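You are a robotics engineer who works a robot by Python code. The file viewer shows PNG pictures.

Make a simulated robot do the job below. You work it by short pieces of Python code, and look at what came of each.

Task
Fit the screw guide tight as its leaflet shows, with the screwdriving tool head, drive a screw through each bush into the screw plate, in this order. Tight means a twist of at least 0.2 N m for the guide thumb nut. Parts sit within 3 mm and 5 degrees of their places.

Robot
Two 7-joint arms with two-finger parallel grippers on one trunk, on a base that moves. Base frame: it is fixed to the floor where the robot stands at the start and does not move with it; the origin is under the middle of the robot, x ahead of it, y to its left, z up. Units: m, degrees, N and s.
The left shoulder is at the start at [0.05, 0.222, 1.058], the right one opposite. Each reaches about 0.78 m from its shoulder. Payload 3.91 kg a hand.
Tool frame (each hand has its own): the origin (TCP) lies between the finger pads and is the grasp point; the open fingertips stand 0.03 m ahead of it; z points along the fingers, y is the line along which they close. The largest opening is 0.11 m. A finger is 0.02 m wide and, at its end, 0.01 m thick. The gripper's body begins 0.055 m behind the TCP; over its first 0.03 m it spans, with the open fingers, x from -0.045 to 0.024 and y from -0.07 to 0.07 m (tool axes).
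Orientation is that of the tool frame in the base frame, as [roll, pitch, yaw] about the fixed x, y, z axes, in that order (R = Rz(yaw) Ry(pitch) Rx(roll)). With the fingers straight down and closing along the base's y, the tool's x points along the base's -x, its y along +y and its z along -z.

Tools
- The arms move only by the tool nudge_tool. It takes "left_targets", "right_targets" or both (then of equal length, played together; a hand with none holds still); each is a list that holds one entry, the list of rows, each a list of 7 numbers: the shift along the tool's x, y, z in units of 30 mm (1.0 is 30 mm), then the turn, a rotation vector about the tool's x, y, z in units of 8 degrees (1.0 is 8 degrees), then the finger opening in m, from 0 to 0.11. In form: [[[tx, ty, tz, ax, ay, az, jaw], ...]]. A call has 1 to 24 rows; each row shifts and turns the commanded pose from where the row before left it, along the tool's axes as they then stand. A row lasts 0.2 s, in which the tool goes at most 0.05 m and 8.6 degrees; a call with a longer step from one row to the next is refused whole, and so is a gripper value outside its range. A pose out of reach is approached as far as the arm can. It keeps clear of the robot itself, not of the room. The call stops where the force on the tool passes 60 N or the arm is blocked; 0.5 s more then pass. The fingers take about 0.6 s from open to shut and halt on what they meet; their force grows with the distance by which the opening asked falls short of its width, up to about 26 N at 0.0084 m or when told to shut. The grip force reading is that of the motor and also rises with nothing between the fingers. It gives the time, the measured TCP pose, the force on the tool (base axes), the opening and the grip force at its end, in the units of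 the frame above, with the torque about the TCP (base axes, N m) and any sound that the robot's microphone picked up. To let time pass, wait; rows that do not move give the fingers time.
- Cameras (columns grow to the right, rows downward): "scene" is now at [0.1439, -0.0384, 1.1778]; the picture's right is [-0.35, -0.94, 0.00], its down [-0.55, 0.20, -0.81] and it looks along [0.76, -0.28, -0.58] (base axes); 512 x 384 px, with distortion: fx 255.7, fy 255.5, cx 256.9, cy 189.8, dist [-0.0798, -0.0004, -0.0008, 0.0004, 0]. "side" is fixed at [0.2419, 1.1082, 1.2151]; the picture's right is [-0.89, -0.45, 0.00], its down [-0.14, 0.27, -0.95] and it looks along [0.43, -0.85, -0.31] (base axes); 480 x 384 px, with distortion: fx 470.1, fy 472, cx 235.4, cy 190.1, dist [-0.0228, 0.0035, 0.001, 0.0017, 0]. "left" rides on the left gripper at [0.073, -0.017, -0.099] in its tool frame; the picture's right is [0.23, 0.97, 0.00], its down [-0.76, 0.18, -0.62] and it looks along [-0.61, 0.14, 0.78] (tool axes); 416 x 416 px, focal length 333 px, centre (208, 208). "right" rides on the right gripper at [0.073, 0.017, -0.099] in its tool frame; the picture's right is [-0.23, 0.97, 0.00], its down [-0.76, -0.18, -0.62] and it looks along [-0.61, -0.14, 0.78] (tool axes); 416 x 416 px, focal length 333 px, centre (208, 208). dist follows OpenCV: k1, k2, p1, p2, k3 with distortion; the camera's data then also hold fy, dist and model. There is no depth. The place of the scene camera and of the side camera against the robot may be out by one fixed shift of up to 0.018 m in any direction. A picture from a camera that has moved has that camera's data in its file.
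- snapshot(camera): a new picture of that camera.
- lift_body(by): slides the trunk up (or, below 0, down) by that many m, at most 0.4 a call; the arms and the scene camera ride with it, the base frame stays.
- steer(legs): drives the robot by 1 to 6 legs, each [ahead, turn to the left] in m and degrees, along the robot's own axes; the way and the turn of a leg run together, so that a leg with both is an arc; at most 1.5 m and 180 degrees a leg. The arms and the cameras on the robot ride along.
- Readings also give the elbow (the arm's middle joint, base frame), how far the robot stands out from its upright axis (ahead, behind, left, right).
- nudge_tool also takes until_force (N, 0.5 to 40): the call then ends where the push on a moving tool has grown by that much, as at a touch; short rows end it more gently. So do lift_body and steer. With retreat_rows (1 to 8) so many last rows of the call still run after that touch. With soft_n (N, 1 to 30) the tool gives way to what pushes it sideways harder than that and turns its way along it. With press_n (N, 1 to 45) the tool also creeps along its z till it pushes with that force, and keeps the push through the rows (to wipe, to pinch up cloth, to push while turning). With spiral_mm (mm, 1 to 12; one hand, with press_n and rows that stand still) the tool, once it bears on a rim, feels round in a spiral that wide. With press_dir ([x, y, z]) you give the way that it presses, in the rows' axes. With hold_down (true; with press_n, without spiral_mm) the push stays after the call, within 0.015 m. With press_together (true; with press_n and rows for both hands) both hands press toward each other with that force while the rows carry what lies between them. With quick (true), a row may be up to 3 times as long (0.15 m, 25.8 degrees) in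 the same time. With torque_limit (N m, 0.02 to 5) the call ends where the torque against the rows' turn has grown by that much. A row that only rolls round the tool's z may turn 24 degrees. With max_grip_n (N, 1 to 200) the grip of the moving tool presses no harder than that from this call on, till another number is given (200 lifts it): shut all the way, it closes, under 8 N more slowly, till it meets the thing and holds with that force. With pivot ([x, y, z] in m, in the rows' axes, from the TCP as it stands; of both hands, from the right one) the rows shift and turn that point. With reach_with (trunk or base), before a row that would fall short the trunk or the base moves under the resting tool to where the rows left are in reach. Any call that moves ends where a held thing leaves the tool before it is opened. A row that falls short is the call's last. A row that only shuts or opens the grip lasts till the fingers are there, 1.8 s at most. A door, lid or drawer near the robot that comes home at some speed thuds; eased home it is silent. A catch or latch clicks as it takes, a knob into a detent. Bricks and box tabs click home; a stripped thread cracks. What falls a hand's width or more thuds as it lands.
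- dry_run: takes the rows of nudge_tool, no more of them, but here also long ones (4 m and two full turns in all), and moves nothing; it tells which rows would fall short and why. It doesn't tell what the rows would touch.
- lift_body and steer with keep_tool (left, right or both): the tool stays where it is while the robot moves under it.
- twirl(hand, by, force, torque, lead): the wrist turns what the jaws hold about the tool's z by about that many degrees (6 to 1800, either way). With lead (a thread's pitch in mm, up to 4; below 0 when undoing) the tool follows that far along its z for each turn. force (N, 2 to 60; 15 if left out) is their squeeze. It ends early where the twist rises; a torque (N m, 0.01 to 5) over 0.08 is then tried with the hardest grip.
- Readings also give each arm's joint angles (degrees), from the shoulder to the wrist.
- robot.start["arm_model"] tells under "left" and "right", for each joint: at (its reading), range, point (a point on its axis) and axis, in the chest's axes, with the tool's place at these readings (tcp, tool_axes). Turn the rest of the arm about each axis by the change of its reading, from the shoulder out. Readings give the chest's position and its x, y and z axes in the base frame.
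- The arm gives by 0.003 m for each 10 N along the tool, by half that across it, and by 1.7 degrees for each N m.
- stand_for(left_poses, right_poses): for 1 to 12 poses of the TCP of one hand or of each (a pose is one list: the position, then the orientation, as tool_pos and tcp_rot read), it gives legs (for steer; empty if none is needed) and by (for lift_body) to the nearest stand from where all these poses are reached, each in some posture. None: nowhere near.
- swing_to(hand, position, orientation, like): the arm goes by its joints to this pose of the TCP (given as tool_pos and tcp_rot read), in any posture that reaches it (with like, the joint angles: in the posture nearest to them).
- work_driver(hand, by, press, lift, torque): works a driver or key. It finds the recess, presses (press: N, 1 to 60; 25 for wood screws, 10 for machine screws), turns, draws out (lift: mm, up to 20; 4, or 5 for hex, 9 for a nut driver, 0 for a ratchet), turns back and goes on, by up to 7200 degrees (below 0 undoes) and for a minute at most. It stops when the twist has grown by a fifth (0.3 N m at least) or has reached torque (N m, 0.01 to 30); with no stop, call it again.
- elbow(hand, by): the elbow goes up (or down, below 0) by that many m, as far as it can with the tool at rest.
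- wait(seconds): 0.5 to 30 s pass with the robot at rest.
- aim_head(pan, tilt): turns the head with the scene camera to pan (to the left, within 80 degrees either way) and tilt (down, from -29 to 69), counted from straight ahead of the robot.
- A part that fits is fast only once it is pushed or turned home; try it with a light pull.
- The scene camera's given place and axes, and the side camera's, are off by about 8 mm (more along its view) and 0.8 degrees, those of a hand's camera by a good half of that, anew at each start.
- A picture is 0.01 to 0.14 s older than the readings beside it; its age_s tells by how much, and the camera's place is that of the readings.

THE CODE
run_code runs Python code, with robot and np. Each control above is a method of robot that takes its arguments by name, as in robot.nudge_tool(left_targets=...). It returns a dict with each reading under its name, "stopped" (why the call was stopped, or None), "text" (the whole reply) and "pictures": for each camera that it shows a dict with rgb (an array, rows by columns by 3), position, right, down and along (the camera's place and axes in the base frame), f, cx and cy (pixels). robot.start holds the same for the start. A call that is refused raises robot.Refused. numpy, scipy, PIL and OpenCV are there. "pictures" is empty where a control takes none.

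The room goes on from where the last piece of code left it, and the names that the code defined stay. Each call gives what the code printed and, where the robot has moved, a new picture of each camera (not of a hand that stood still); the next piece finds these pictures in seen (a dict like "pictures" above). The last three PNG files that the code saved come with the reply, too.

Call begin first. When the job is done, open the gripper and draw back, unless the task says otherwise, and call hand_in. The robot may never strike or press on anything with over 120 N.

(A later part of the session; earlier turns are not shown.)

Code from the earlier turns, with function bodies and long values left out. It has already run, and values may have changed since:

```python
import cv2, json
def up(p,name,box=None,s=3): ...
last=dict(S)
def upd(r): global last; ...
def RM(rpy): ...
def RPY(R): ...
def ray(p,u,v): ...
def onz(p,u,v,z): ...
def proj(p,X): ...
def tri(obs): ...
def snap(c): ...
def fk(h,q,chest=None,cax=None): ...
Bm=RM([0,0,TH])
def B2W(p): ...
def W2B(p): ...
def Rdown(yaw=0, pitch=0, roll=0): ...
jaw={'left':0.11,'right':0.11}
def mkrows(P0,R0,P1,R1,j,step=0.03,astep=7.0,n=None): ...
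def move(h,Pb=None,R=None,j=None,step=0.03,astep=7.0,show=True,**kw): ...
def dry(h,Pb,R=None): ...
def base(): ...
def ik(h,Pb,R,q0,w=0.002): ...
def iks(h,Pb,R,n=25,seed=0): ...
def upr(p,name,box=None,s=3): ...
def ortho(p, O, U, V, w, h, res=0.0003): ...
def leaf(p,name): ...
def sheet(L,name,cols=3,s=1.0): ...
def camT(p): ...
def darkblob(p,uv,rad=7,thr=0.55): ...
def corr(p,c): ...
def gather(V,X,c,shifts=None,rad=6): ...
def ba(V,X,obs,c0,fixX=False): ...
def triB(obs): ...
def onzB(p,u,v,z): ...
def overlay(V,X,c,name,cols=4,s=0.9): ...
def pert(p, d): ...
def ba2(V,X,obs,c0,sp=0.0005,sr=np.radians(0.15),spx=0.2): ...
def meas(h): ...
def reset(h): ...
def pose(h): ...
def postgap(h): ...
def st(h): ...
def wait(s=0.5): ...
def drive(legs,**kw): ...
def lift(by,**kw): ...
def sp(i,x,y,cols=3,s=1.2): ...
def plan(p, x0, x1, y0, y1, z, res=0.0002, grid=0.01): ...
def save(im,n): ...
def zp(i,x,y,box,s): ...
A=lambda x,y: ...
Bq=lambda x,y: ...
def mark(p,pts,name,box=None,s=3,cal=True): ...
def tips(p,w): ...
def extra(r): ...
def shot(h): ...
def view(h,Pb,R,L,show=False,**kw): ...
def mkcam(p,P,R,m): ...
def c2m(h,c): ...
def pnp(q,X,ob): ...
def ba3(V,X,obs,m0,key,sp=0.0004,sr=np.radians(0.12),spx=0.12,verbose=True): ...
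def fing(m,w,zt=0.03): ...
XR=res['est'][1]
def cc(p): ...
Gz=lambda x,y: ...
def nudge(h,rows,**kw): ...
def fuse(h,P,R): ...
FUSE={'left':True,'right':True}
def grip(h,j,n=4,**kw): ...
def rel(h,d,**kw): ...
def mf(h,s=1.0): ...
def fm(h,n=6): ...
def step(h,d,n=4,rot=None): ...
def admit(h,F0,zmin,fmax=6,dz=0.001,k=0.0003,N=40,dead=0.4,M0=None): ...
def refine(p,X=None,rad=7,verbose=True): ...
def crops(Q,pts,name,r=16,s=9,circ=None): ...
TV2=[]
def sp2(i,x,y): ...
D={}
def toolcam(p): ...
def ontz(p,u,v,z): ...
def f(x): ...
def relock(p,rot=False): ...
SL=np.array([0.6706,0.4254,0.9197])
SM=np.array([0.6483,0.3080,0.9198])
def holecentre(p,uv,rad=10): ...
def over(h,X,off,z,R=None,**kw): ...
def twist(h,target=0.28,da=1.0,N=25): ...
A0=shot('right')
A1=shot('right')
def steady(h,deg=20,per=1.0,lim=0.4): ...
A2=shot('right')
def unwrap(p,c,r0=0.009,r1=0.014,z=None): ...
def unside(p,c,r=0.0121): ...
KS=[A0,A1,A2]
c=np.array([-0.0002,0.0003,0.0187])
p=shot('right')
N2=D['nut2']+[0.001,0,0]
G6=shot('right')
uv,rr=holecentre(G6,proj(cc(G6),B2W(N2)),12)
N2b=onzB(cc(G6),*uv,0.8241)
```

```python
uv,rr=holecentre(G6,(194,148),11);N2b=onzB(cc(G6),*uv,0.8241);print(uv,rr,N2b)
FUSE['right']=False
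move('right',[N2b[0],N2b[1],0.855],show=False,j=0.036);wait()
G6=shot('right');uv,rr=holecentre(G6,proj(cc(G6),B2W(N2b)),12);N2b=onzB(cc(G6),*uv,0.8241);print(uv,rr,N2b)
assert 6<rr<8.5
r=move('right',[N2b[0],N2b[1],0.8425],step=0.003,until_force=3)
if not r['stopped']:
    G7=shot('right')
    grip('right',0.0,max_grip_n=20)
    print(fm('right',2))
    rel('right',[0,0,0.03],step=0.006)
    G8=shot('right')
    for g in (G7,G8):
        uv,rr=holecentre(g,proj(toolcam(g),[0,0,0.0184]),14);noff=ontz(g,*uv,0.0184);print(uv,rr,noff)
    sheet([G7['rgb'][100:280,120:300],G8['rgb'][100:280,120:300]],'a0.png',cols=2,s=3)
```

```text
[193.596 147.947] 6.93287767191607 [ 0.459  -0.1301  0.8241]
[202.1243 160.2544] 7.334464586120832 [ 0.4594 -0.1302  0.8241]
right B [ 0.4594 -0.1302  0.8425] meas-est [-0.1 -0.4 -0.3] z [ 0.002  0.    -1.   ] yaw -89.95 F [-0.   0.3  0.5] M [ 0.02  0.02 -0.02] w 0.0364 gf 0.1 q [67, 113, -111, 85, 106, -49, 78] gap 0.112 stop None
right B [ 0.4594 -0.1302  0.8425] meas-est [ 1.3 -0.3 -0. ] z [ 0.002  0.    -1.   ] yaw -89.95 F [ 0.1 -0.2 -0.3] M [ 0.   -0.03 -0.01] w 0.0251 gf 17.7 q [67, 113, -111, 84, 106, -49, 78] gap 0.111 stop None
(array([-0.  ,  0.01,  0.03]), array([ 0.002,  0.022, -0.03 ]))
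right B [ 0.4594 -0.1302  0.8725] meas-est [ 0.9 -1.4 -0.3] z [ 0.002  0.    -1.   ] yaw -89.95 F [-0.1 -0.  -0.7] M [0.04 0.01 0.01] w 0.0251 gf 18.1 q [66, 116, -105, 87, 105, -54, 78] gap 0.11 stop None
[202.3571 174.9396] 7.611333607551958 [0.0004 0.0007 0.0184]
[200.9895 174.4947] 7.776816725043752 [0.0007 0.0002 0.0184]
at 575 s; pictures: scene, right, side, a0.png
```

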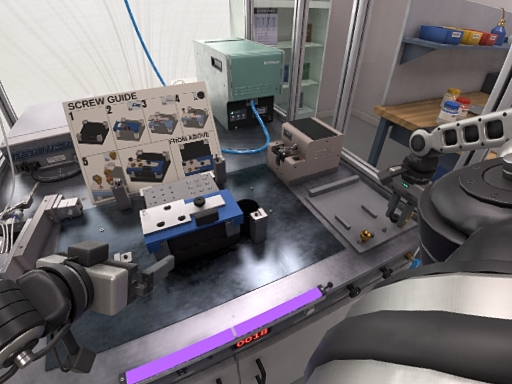

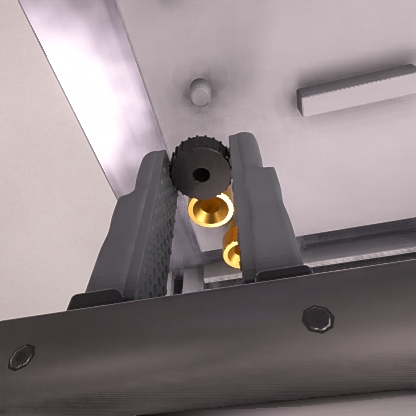

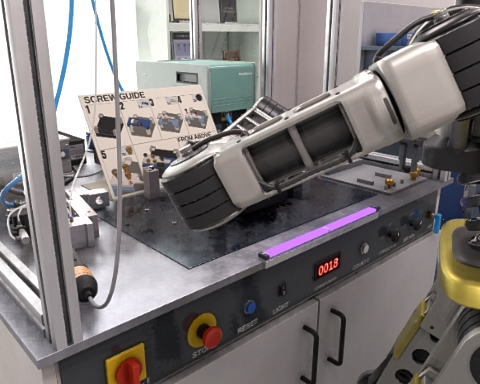

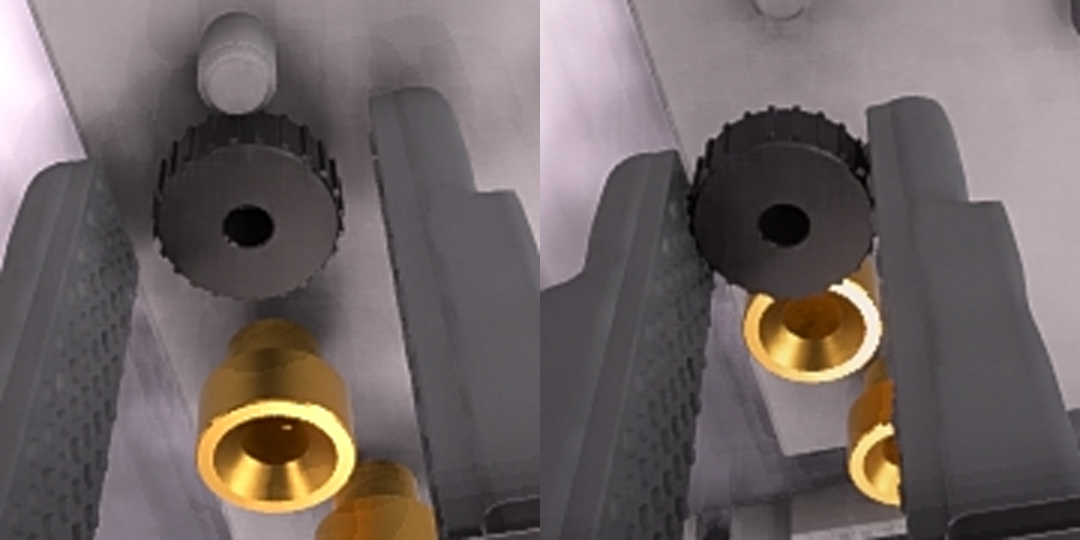

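```python
noff=[0.0006,0.0002,0]
FUSE['right']=True
move('right',[0.46,-0.12,1.0],step=0.025,show=False)
move('left',[0.49,0.52,0.96],Rdown(-22,55),show=False)
over('right',SL,noff,1.0,Rdown(-55),step=0.025,show=False)
over('right',SL,noff,0.966,step=0.01)
FUSE['right']=False
wait();p=shot('right');q=relock(p,rot=True)
mark(p,[SM,SL,*W2B(XR)],'a0.png',box=(0,0,416,300),s=3)
crops([q],[SL-[0,0,0.012]],'a1.png',r=45,s=6,circ=[(0.0037,0)])
```

```text
right B [0.6708 0.4248 0.966 ] meas-est [ 0.2  0.  -0.4] z [ 0.001 -0.    -1.   ] yaw -54.99 F [-0.3  0.5 -0.1] M [ 0.01 -0.01 -0.01] w 0.0251 gf 18.0 q [72, 33, -64, 71, 70, -99, 112] gap 0.439 stop None
refine n 3 dP [ 0.73 -0.02  0.18] dR [ 0.01 -0.01  0.08]
at 585 s; pictures: scene, right, left, side, a0.png, a1.png
```

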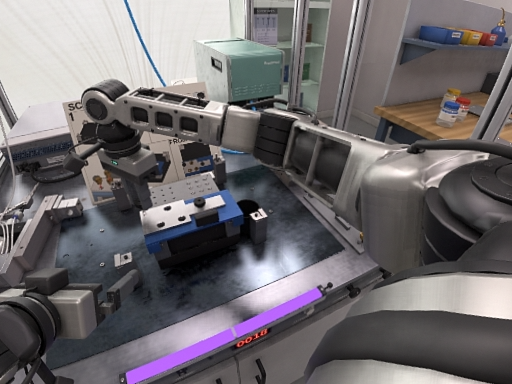

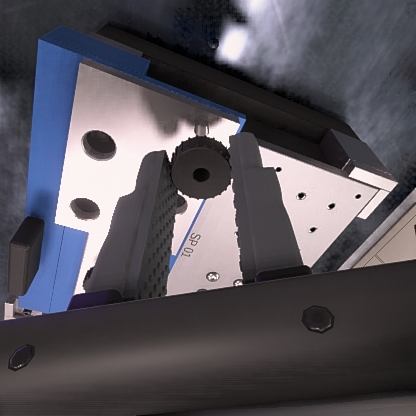

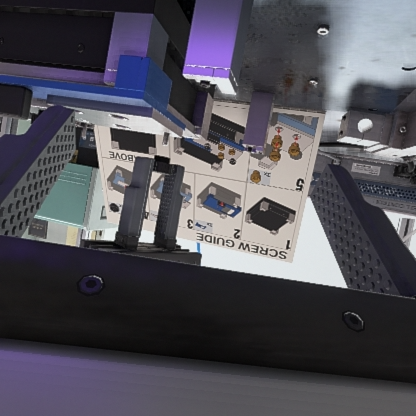

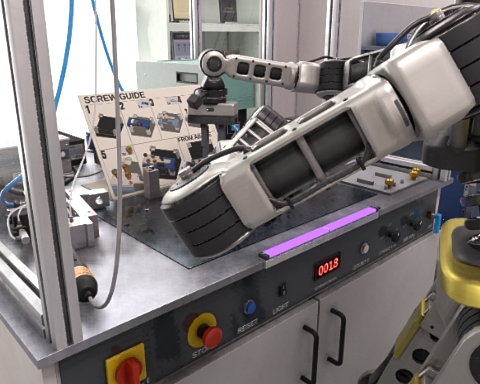

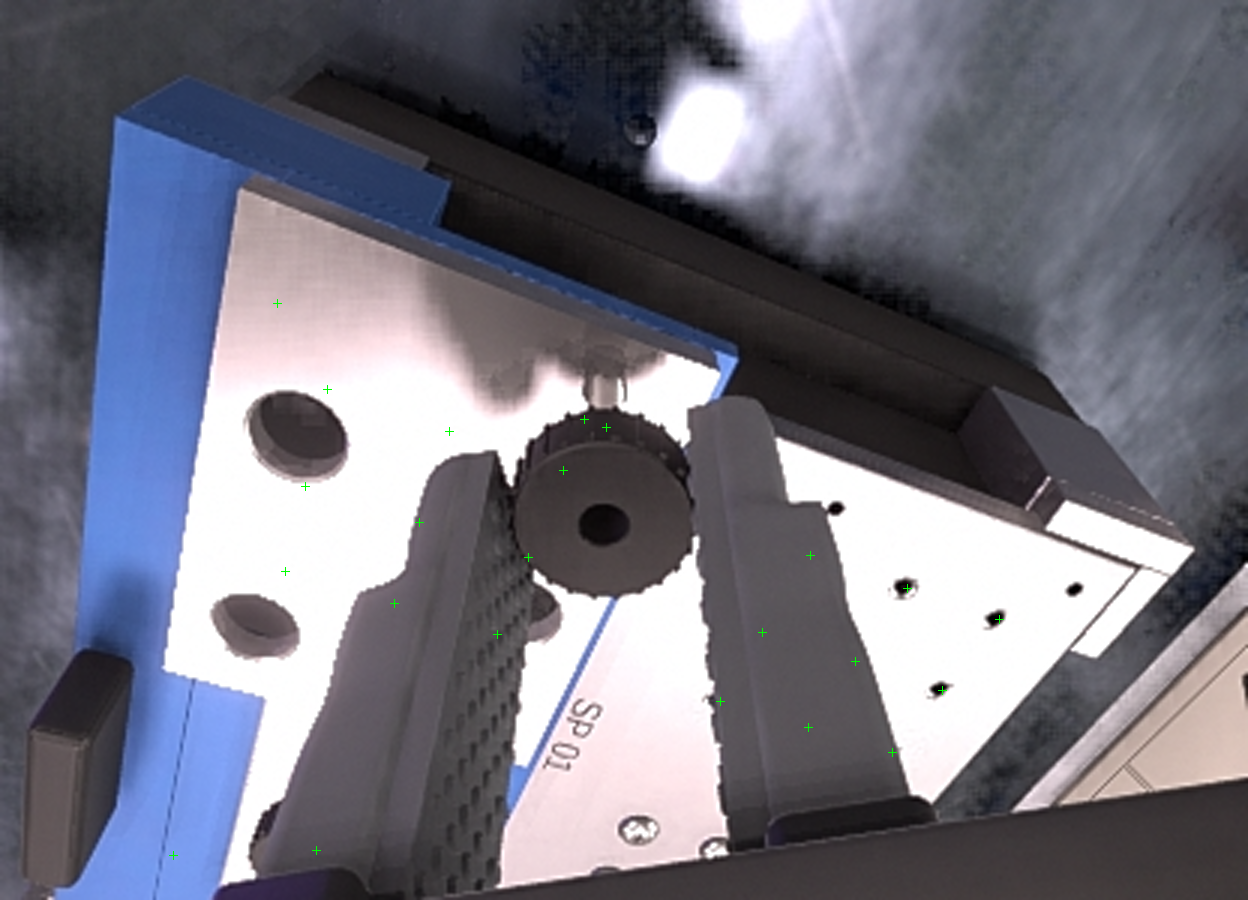

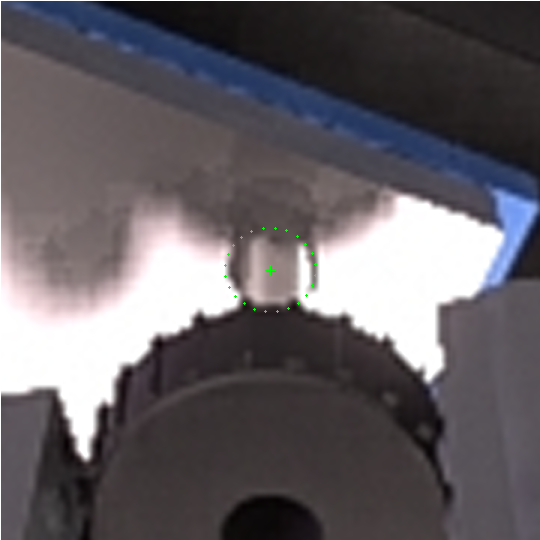

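```python
r=upd(robot.elbow(hand='right',by=0.07));extra(r)
wait();p=shot('right');q=relock(p,rot=False)
over('right',SL,noff,0.962,Rdown(-20))
over('right',SL,noff,0.958)
F0,M0=fm('right',2)
F=admit('right',F0,0.9445,M0=M0,fmax=1.8,dz=0.0007,dead=0.6)
pl=shot('left');upr(pl,'a1.png',box=(110,110,210,190),s=8)
```

```text
refine n 3 dP [-0.23  0.27  0.28] dR [ 0.01 -0.01  0.04]
right B [0.6711 0.425  0.962 ] meas-est [ 1.8  0.9 -0.9] z [-0. -0. -1.] yaw -20.00 F [ 0.6 -0.2  0.1] M [-0.03 -0.   -0.01] w 0.0251 gf 18.1 q [87, 35, -94, 70, 90, -84, 79] gap 0.435 stop None
right B [0.6711 0.425  0.958 ] meas-est [ 0.2 -0.1 -1.5] z [-0. -0. -1.] yaw -20.00 F [1.4 0.4 0.3] M [-0.02  0.03 -0.05] w 0.0251 gf 17.9 q [87, 36, -94, 70, 89, -84, 79] gap 0.434 stop None
[0.6711 0.425  0.958 ] [-0.4 -0.1  0.3] [ 0.01 -0.04 -0.02]
[0.6711 0.425  0.9573] [-0.1 -0.  -0.1] [-0.01 -0.03 -0.01]
[0.6711 0.425  0.9566] [-0.2 -0.1  0.2] [ 0.01 -0.02 -0.05]
[0.6711 0.425  0.9559] [ 0.2 -0.3  0. ] [ 0.01 -0.03 -0.01]
[0.6711 0.425  0.9552] [-0.1 -0.1  0.1] [ 0.01 -0.03 -0.02]
[0.6711 0.425  0.9545] [-0.2  0.   0. ] [ 0.05 -0.02 -0.  ]
[0.6711 0.425  0.9538] [-0.3  0.2  1. ] [0.03 0.01 0.01]
[0.6711 0.425  0.9531] [-0.3  0.1  1.9] [ 0.04 -0.02 -0.03]
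at 599 s; pictures: scene, right, side, a1.png
```

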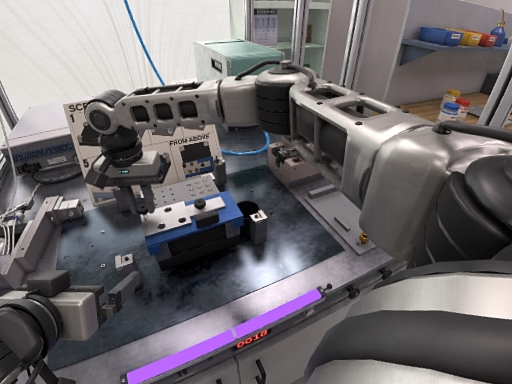

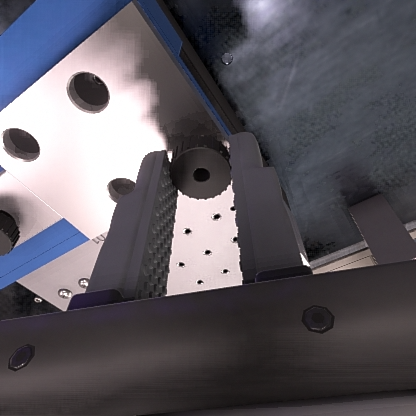

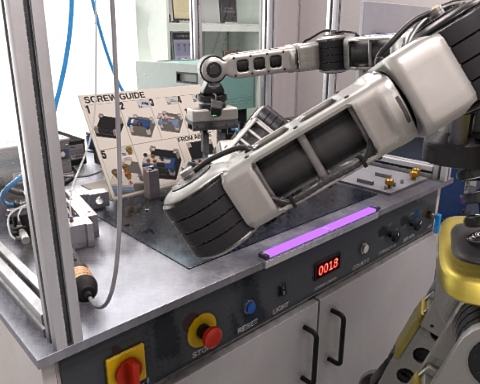

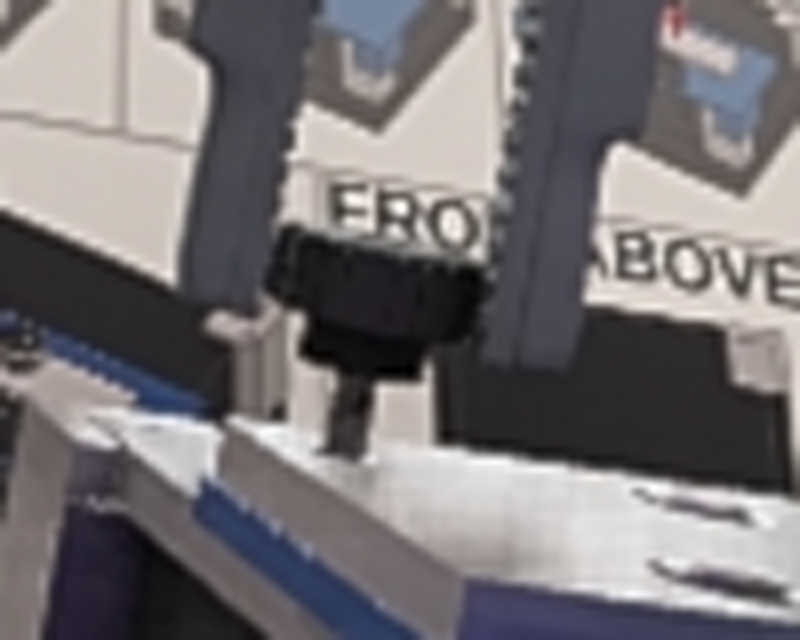

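```python
rel('right',[0,0,0.0025],show=False);wait()
p=shot('right');q=relock(p)
uv,rr=holecentre(p,proj(toolcam(p),[0,0,0.0184]),14);print(uv,rr,ontz(p,*uv,0.0184))
P,R=pose('right');print('nut axis',W2B(P+R@np.array(noff)),SL)
mark(p,[SM,SL,*W2B(XR)],'a0.png',box=(100,100,300,300),s=5);
```

```text
refine n 6 dP [ 0.05 -0.5  -0.49] dR [ 0.   -0.01 -0.04]
[200.8641 174.3696] 7.653039857325812 [0.0008 0.0002 0.0184]
nut axis [0.6706 0.4249 0.9551] [0.6706 0.4254 0.9197]
at 600 s; pictures: scene, side, a0.png
```

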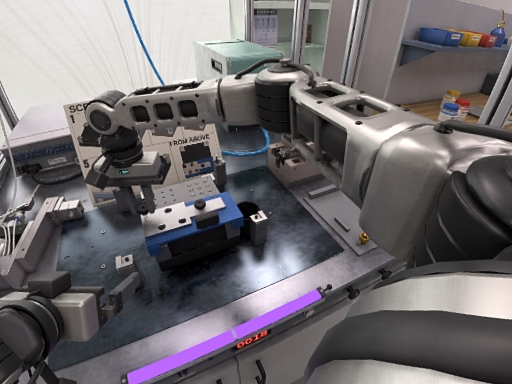

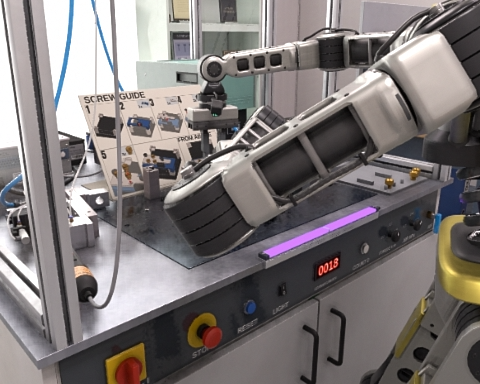

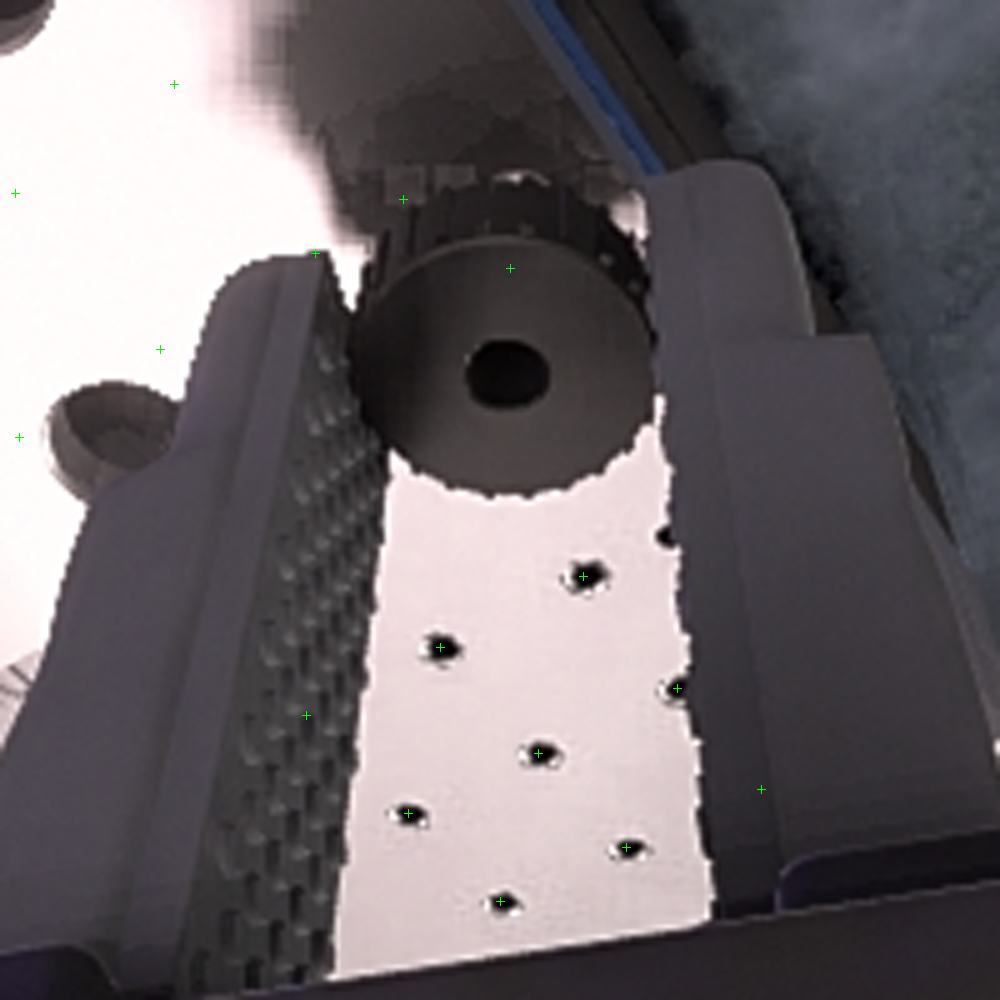

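```python
rel('right',[-0.0005,0.0005,0],show=False)
F=admit('right',F0,0.9445,M0=M0,fmax=2.5,dz=0.0007,dead=0.5)
pl=shot('left');upr(pl,'a1.png',box=(110,110,210,190),s=8)
```

```text
[0.6706 0.425  0.9551] [0. 0. 0.] [-0.01 -0.02 -0.02]
[0.6706 0.425  0.9544] [-0.1  0.  -0.1] [ 0.02 -0.03 -0.01]
[0.6706 0.425  0.9537] [-0.1 -0.3  0.3] [-0.   -0.04  0.01]
[0.6706 0.425  0.953 ] [ 0.1 -0.1  0.2] [ 0.02 -0.01 -0.  ]
[0.6706 0.425  0.9523] [0.  0.7 0.5] [ 0.04 -0.02  0.01]
[0.6706 0.4252 0.9516] [-0.1  0.2  0.1] [-0.01 -0.01 -0.  ]
[0.6706 0.4252 0.9509] [-0.3 -0.  -0. ] [ 0.04 -0.02 -0.03]
[0.6706 0.4252 0.9502] [-0.6 -0.7  0.4] [ 0.02 -0.02 -0.01]
[0.6705 0.425  0.9495] [0.1 0.4 0.2] [ 0.01 -0.02 -0.04]
[0.6705 0.425  0.9488] [-0.2 -0.   0.1] [ 0.02 -0.03  0.02]
[0.6705 0.425  0.9481] [-0.1  0.2  0.3] [ 0.01 -0.01 -0.02]
[0.6705 0.425  0.9474] [0.1 0.5 0. ] [-0.01 -0.03  0.01]
[0.6705 0.425  0.9467] [-0.5  0.7  0.3] [ 0.02  0.01 -0.  ]
[0.6705 0.4252 0.946 ] [ 0.1 -0.   2.7] [-0.02 -0.01 -0.02]
at 615 s; pictures: scene, right, side, a1.png
```

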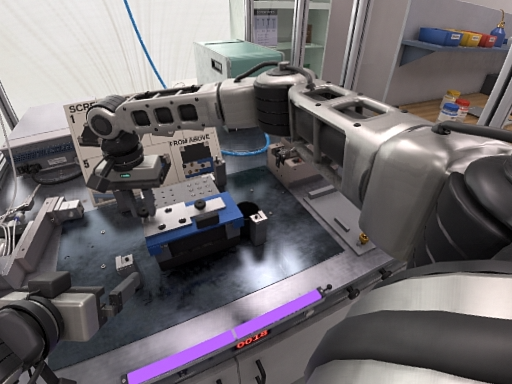

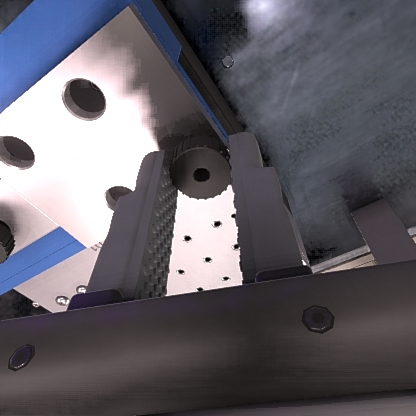

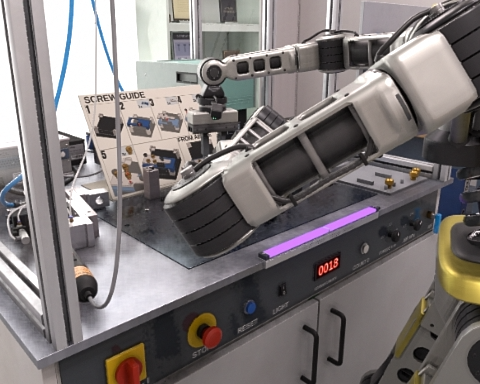

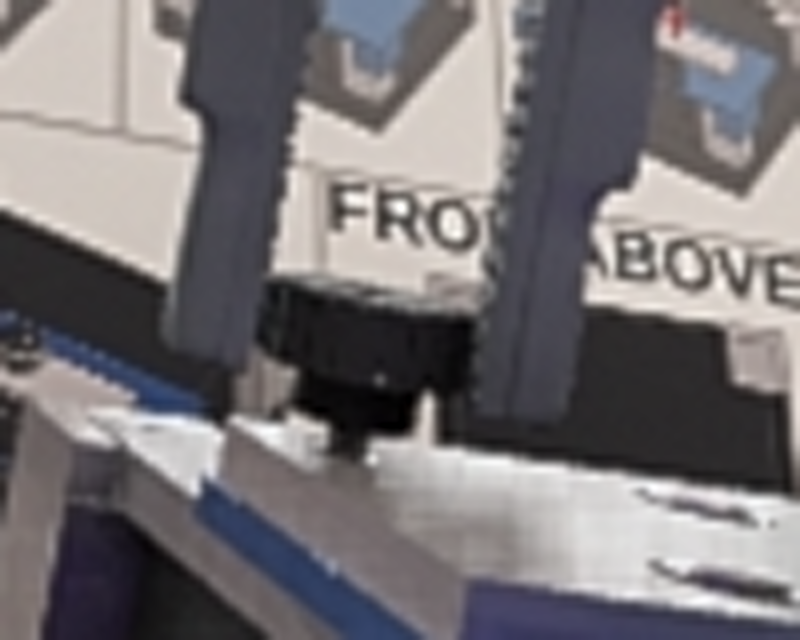

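```python
grip('right',0.0,max_grip_n=200,n=2)
for i in range(4):
    r=upd(robot.twirl(hand='right',by=720,force=15,torque=0.3,lead=1.0));extra(r);reset('right');st('right');print(r['stopped'],W2B(last['right_elbow']))
    if r['stopped']: break
    ez=last['right_elbow'][2]
    if ez<1.13: r=upd(robot.elbow(hand='right',by=1.17-ez));extra(r);reset('right')
    P,R=pose('right');z=W2B(P)[2]
    if abs((Bm.T@R)[2,2])<0.9999 or z<0.940: print('check');break
pl=shot('left');upr(pl,'a1.png',box=(110,110,210,190),s=8)
```

```text
right B [0.6705 0.4252 0.946 ] meas-est [0.2 0.2 2.4] z [-0. -0. -1.] yaw -20.00 F [ 1.1 -0.7  2.2] M [-0.01  0.01  0.06] w 0.0247 gf 25.5 q [86, 35, -95, 70, 89, -82, 79] gap 0.436 stop None
   > fingers rolled: 720.0
   > strokes: 5
right B [0.6709 0.4271 0.9442] meas-est [0. 0. 0.] z [-0.01  -0.007 -1.   ] yaw -20.52 F [-0.7  0.1 -0.1] M [-0.02 -0.01  0.  ] w 0.0388 gf 0.1 q [58, 24, -40, 69, 49, -108, 70] gap 0.466 stop None
None [0.4807 0.223  1.0579]
   > fingers rolled: 720.0
   > strokes: 5
right B [0.6709 0.4266 0.9435] meas-est [0. 0. 0.] z [-0.012 -0.008 -1.   ] yaw -20.81 F [ 0.2 -0.2 -0.7] M [-0.02 -0.02 -0.03] w 0.0397 gf 0.1 q [57, 24, -38, 69, 47, -109, 69] gap 0.468 stop None
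None [0.4797 0.2294 1.054 ]
   > fingers rolled: 720.0
   > strokes: 5
right B [0.6702 0.4269 0.9431] meas-est [0. 0. 0.] z [-0.016 -0.007 -1.   ] yaw -20.61 F [-0.5  0.9  0.5] M [ 0.04  0.   -0.01] w 0.0393 gf 0.0 q [55, 21, -33, 69, 42, -111, 67] gap 0.474 stop None
None [0.4743 0.2385 1.046 ]
check
at 762 s; pictures: scene, right, side, a1.png
```

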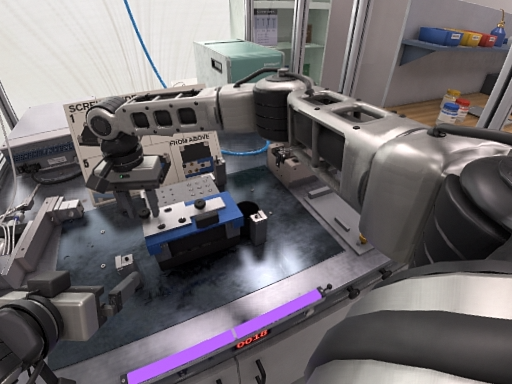

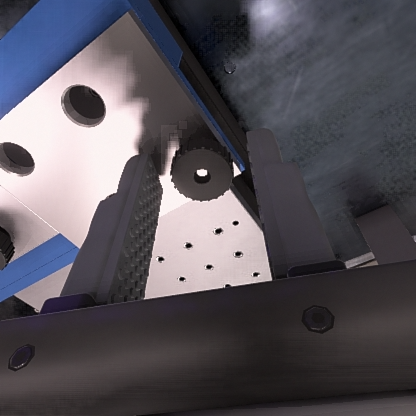

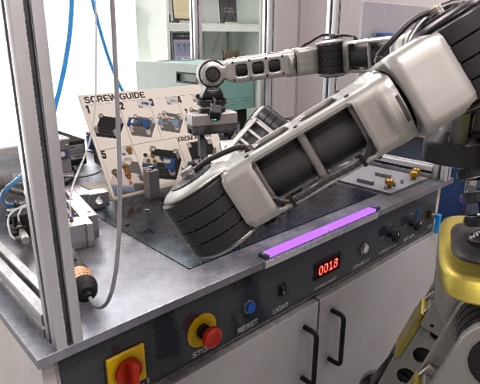

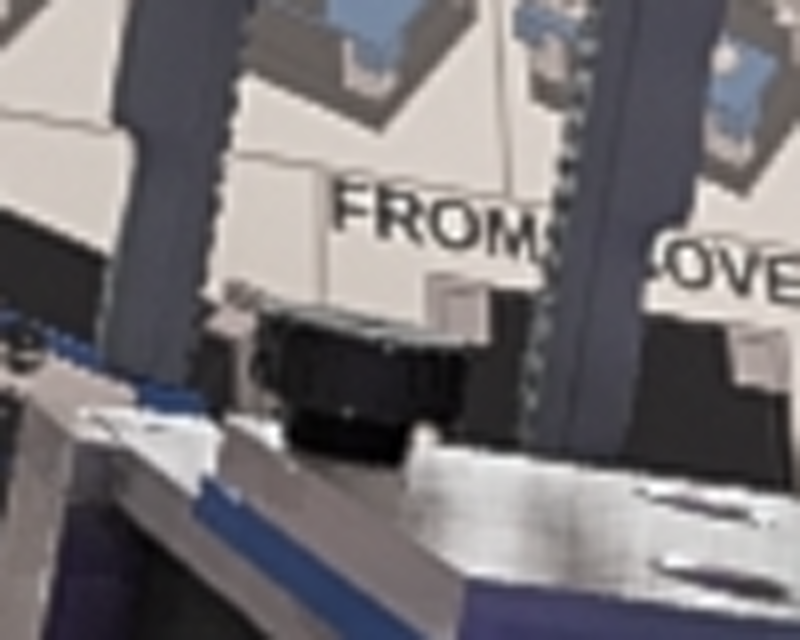

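```python
jaw['right']=0.04
move('right',[0.6706,0.4255,0.9435],Rdown(-20))
wait();p=shot('right');q=relock(p,rot=True)
move('right',[SL[0],SL[1],0.9425],Rdown(40))
grip('right',0.0)
print(fm('right',2))
KS=[shot('right')]
for i in range(10):
    r=nudge('right',[[0,0,0,0,0,2/8,0.0]]*2);print(W2B(r['right_force']).round(1),W2B(r['right_moment']).round(2),RPY(Bm.T@meas('right')[1])[2].round(1));KS.append(shot('right'))
c=np.array([0.0,0.0003,0.0187])
save(np.vstack([np.hstack([unside(p,c),unwrap(p,c)[:,200:520].repeat(2,0)[10:70].repeat(1,1)]) for p in KS]),'a0.png')
```

```text
right B [0.6706 0.4255 0.9435] meas-est [ 0.3 -0.2 -0.1] z [-0. -0. -1.] yaw -20.00 F [-0.5 -0.3  0.1] M [0.02 0.02 0.01] w 0.0393 gf 0.1 q [84, 35, -91, 70, 87, -83, 79] gap 0.434 stop None
refine n 7 dP [-0.01 -1.39 -0.72] dR [-0.06  0.1   0.06]
right B [0.6706 0.4254 0.9425] meas-est [0.5 0.5 0. ] z [-0. -0. -1.] yaw 40.00 F [0.4 0.6 0.1] M [-0.01 -0.    0.01] w 0.0393 gf 0.1 q [83, 35, -91, 70, 87, -83, 19] gap 0.435 stop None
right B [0.6706 0.4254 0.9425] meas-est [0.2 0.9 0. ] z [-0. -0. -1.] yaw 40.00 F [-1.7  1.2  0.2] M [-0.    0.04  0.02] w 0.0251 gf 26.2 q [83, 35, -91, 70, 87, -83, 19] gap 0.435 stop None
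(array([-1.42,  1.03, -0.18]), array([0.034, 0.05 , 0.045]))
[-1.7  0.9  0.1] [0.03 0.06 0.25] -143.5
[-0.6 -0.1 -0.2] [-0.02  0.02  0.19] -147.4
[ 0.4  0.3 -0.5] [-0.01  0.03  0.09] -151.8
[ 1.1  1.5 -0.5] [ 0.04 -0.01  0.21] -155.3
[1.  1.1 0.2] [-0.05 -0.05  0.24] -159.0
[-0.6  1.6 -0.1] [-0.05 -0.01  0.35] -163.2
[-2.3  1.4  0.2] [-0.04  0.04  0.35] -167.3
[-2.8  0.7 -0.5] [-0.01 -0.    0.35] -171.1
[-1.  -0.4 -0.3] [-0.07 -0.04  0.37] -175.2
[-0.   0.1  0.2] [0.05 0.01 0.41] -179.3
at 774 s; pictures: scene, right, side, a0.png
```

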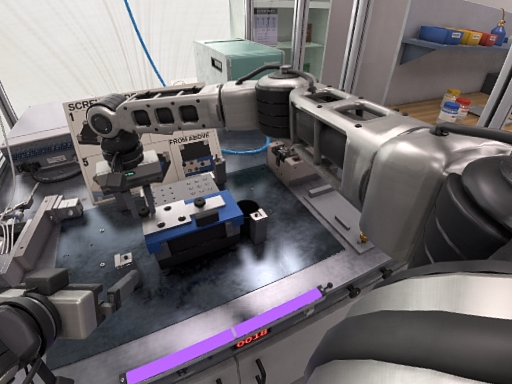

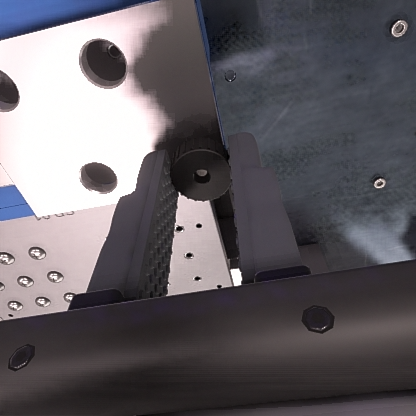

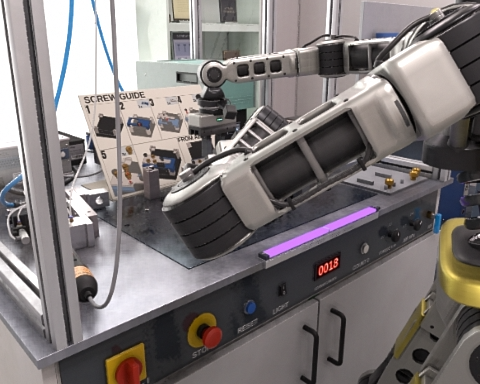

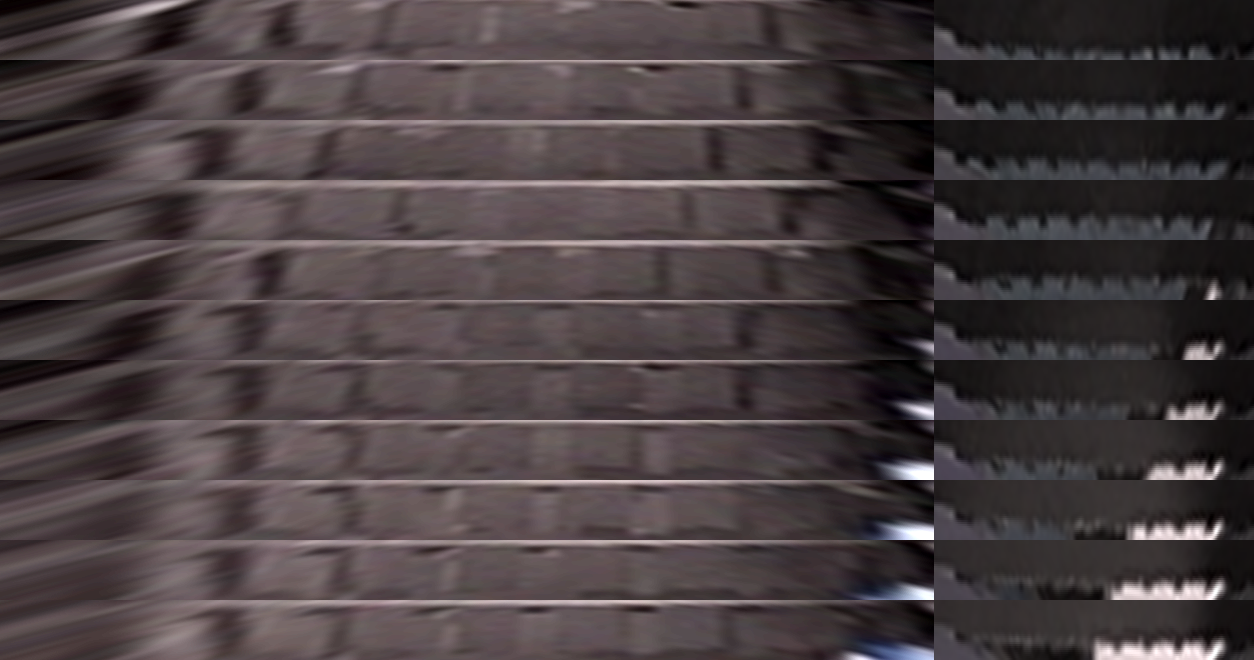

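```python
grip('right',0.04)
rel('right',[0,0,0.05],step=0.015,show=False)
move('right',[SM[0]+0.01,SM[1]+0.05,0.995],Rdown(-10),show=False)
wait();p=shot('right');q=relock(p,rot=True)
move('right',[SM[0],SM[1],0.99],Rdown(20),show=False)
move('right',[SM[0],SM[1],0.9425],step=0.01)
p=shot('right');print(proj(toolcam(p),[0,0,0.019]));up(p,'a1.png',box=(140,110,270,230),s=4)
grip('right',0.0)
print(fm('right',2))
KS=[shot('right')]
for i in range(12):
    r=nudge('right',[[0,0,0,0,0,2/8,0.0]]*2);M=W2B(r['right_moment']);print(W2B(r['right_force']).round(1),M.round(2),RPY(Bm.T@meas('right')[1])[2].round(1));KS.append(shot('right'))
    if M[2]>0.40: break
save(np.vstack([np.hstack([unside(p,c),unwrap(p,c)[:,200:520].repeat(2,0)[10:70].repeat(1,1)]) for p in KS]),'a0.png')
```

```text
right B [0.6706 0.4254 0.9425] meas-est [ 0.9  1.  -0.3] z [-0. -0. -1.] yaw -0.00 F [0.3 0.1 0.9] M [0.05 0.02 0.  ] w 0.0407 gf 0.1 q [85, 35, -92, 70, 88, -83, 59] gap 0.434 stop None
refine n 3 dP [-0.5  -0.38  0.43] dR [-0.03 -0.01  0.13]
right B [0.6483 0.308  0.9425] meas-est [ 0.9 -0.3 -0.8] z [-0. -0. -1.] yaw 20.00 F [-0.   0.1 -0.6] M [-0.02  0.    0.02] w 0.0407 gf 0.0 q [83, 57, -91, 88, 86, -82, 36] gap 0.325 stop None
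[200.8969 175.3346]
right B [0.6483 0.308  0.9425] meas-est [ 0.4 -0.1 -0.7] z [-0. -0. -1.] yaw 20.00 F [ 0.2 -0.7 -0.2] M [-0.02  0.    0.  ] w 0.0247 gf 25.8 q [83, 57, -91, 88, 86, -82, 36] gap 0.325 stop None
(array([ 0.54, -0.86, -0.01]), array([-0.023, -0.009, -0.005]))
[ 0.   0.5 -0.1] [ 0.02 -0.02  0.18] -163.6
[ 1.9 -0.5  0.2] [0.02 0.02 0.37] -167.5
[-0.1 -1.2  0. ] [ 0.04 -0.03  0.38] -171.1
[-0.  -0.4 -0.8] [0.03 0.01 0.38] -175.1
[-0.1 -0.5  0.8] [-0.06  0.03  0.42] -179.0
at 786 s; pictures: scene, right, side, a1.png, a0.png
```

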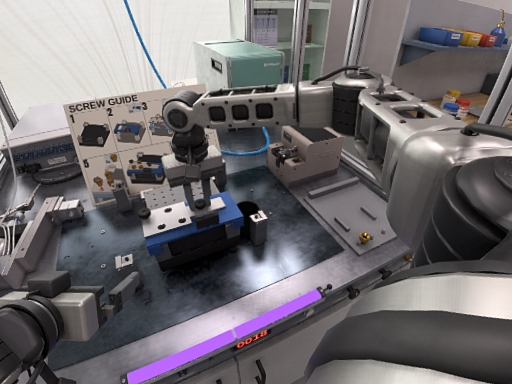

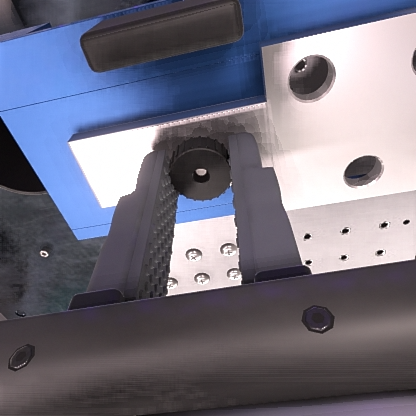

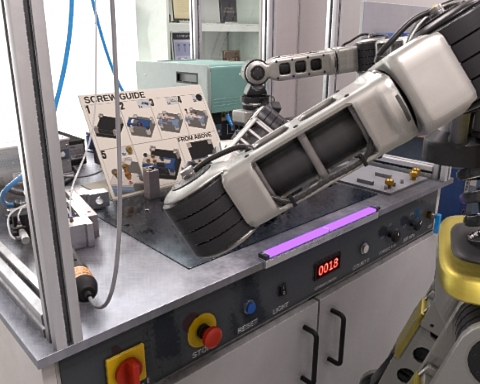

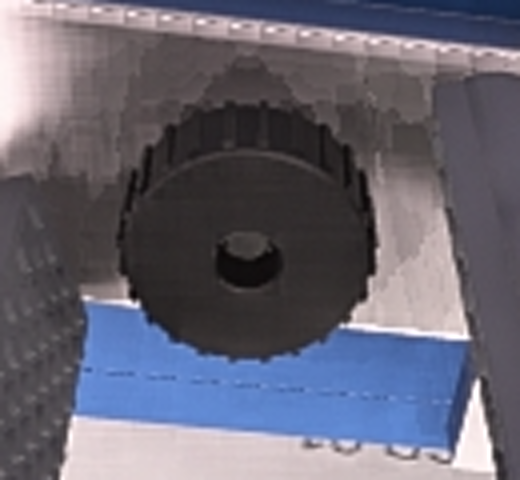

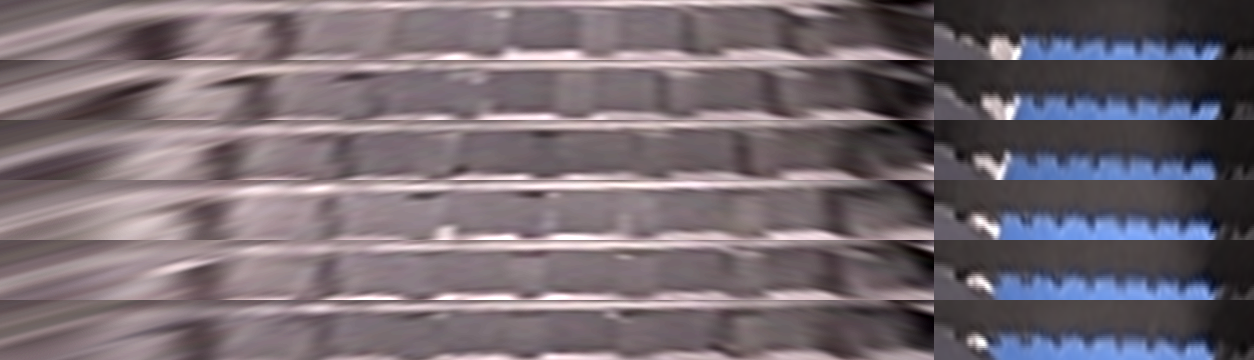

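```python
grip('right',0.04)
rel('right',[0,0,0.05],step=0.015,show=False)
FUSE['right']=True
move('left',[0.44,0.56,0.98],Rdown(-22,55),show=False)
jaw['right']=0.11
BV=[]
for Pb,R in [([0.65,0.37,1.0],Rdown(0,0)),([0.66,0.34,1.0],Rdown(90,0)),([0.66,0.40,1.0],Rdown(-90,0))]:
    view('right',Pb,R,BV)
T=[refine(p)[0] for p in BV]
HB={'rear':np.array([0.6715,0.3769,0.9075]),'FL':np.array([0.6255,0.3989,0.9075]),'FR':np.array([0.6255,0.3551,0.9075])}
crops(T,list(HB.values()),'a0.png',r=24,s=8,circ=[(0.0085,0)])
T2=[cc(p) for p in TV2]
def sq(i,x,y): return (T2[i],(x-(i%2)*749+0.5)/1.8-0.5,(y-(i//2)*576+0.5)/1.8-0.5)
print('post front corner',triB([sq(4,243,1592),sq(3,970,1077),sq(5,1308,1592)]))
up(TV2[4],'a1.png',box=(80,180,330,320),s=5)
```

```text
right B [0.6483 0.308  0.9425] meas-est [ 1.7 -0.1  0.2] z [-0. -0. -1.] yaw 0.00 F [ 0.6  0.6 -0.7] M [-0.01 -0.01 -0.02] w 0.0406 gf 0.1 q [82, 57, -91, 88, 86, -82, 56] gap 0.325 stop None
skip [0.66, 0.4, 1.0] right hand would fall short: row 10, 11, 12 (row 10: joint 7 at its end (1 is at the shoulder); short by 0.003 m and 7.0 degrees; another posture of the arm reaches the last pose; with reach_with the robot looks for a place from which the rows are in reach)
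refine n 9 dP [ 0.49 -0.96 -0.98] dR [-0.01  0.05 -0.02]
refine n 7 dP [0.3  0.38 0.41] dR [ 0.06 -0.08 -0.01]
post front corner (array([ 0.3948, -0.2448,  0.7954]), [0.8, 1.9, 1.3])
at 795 s; pictures: scene, right, left, side, a0.png, a1.png
```

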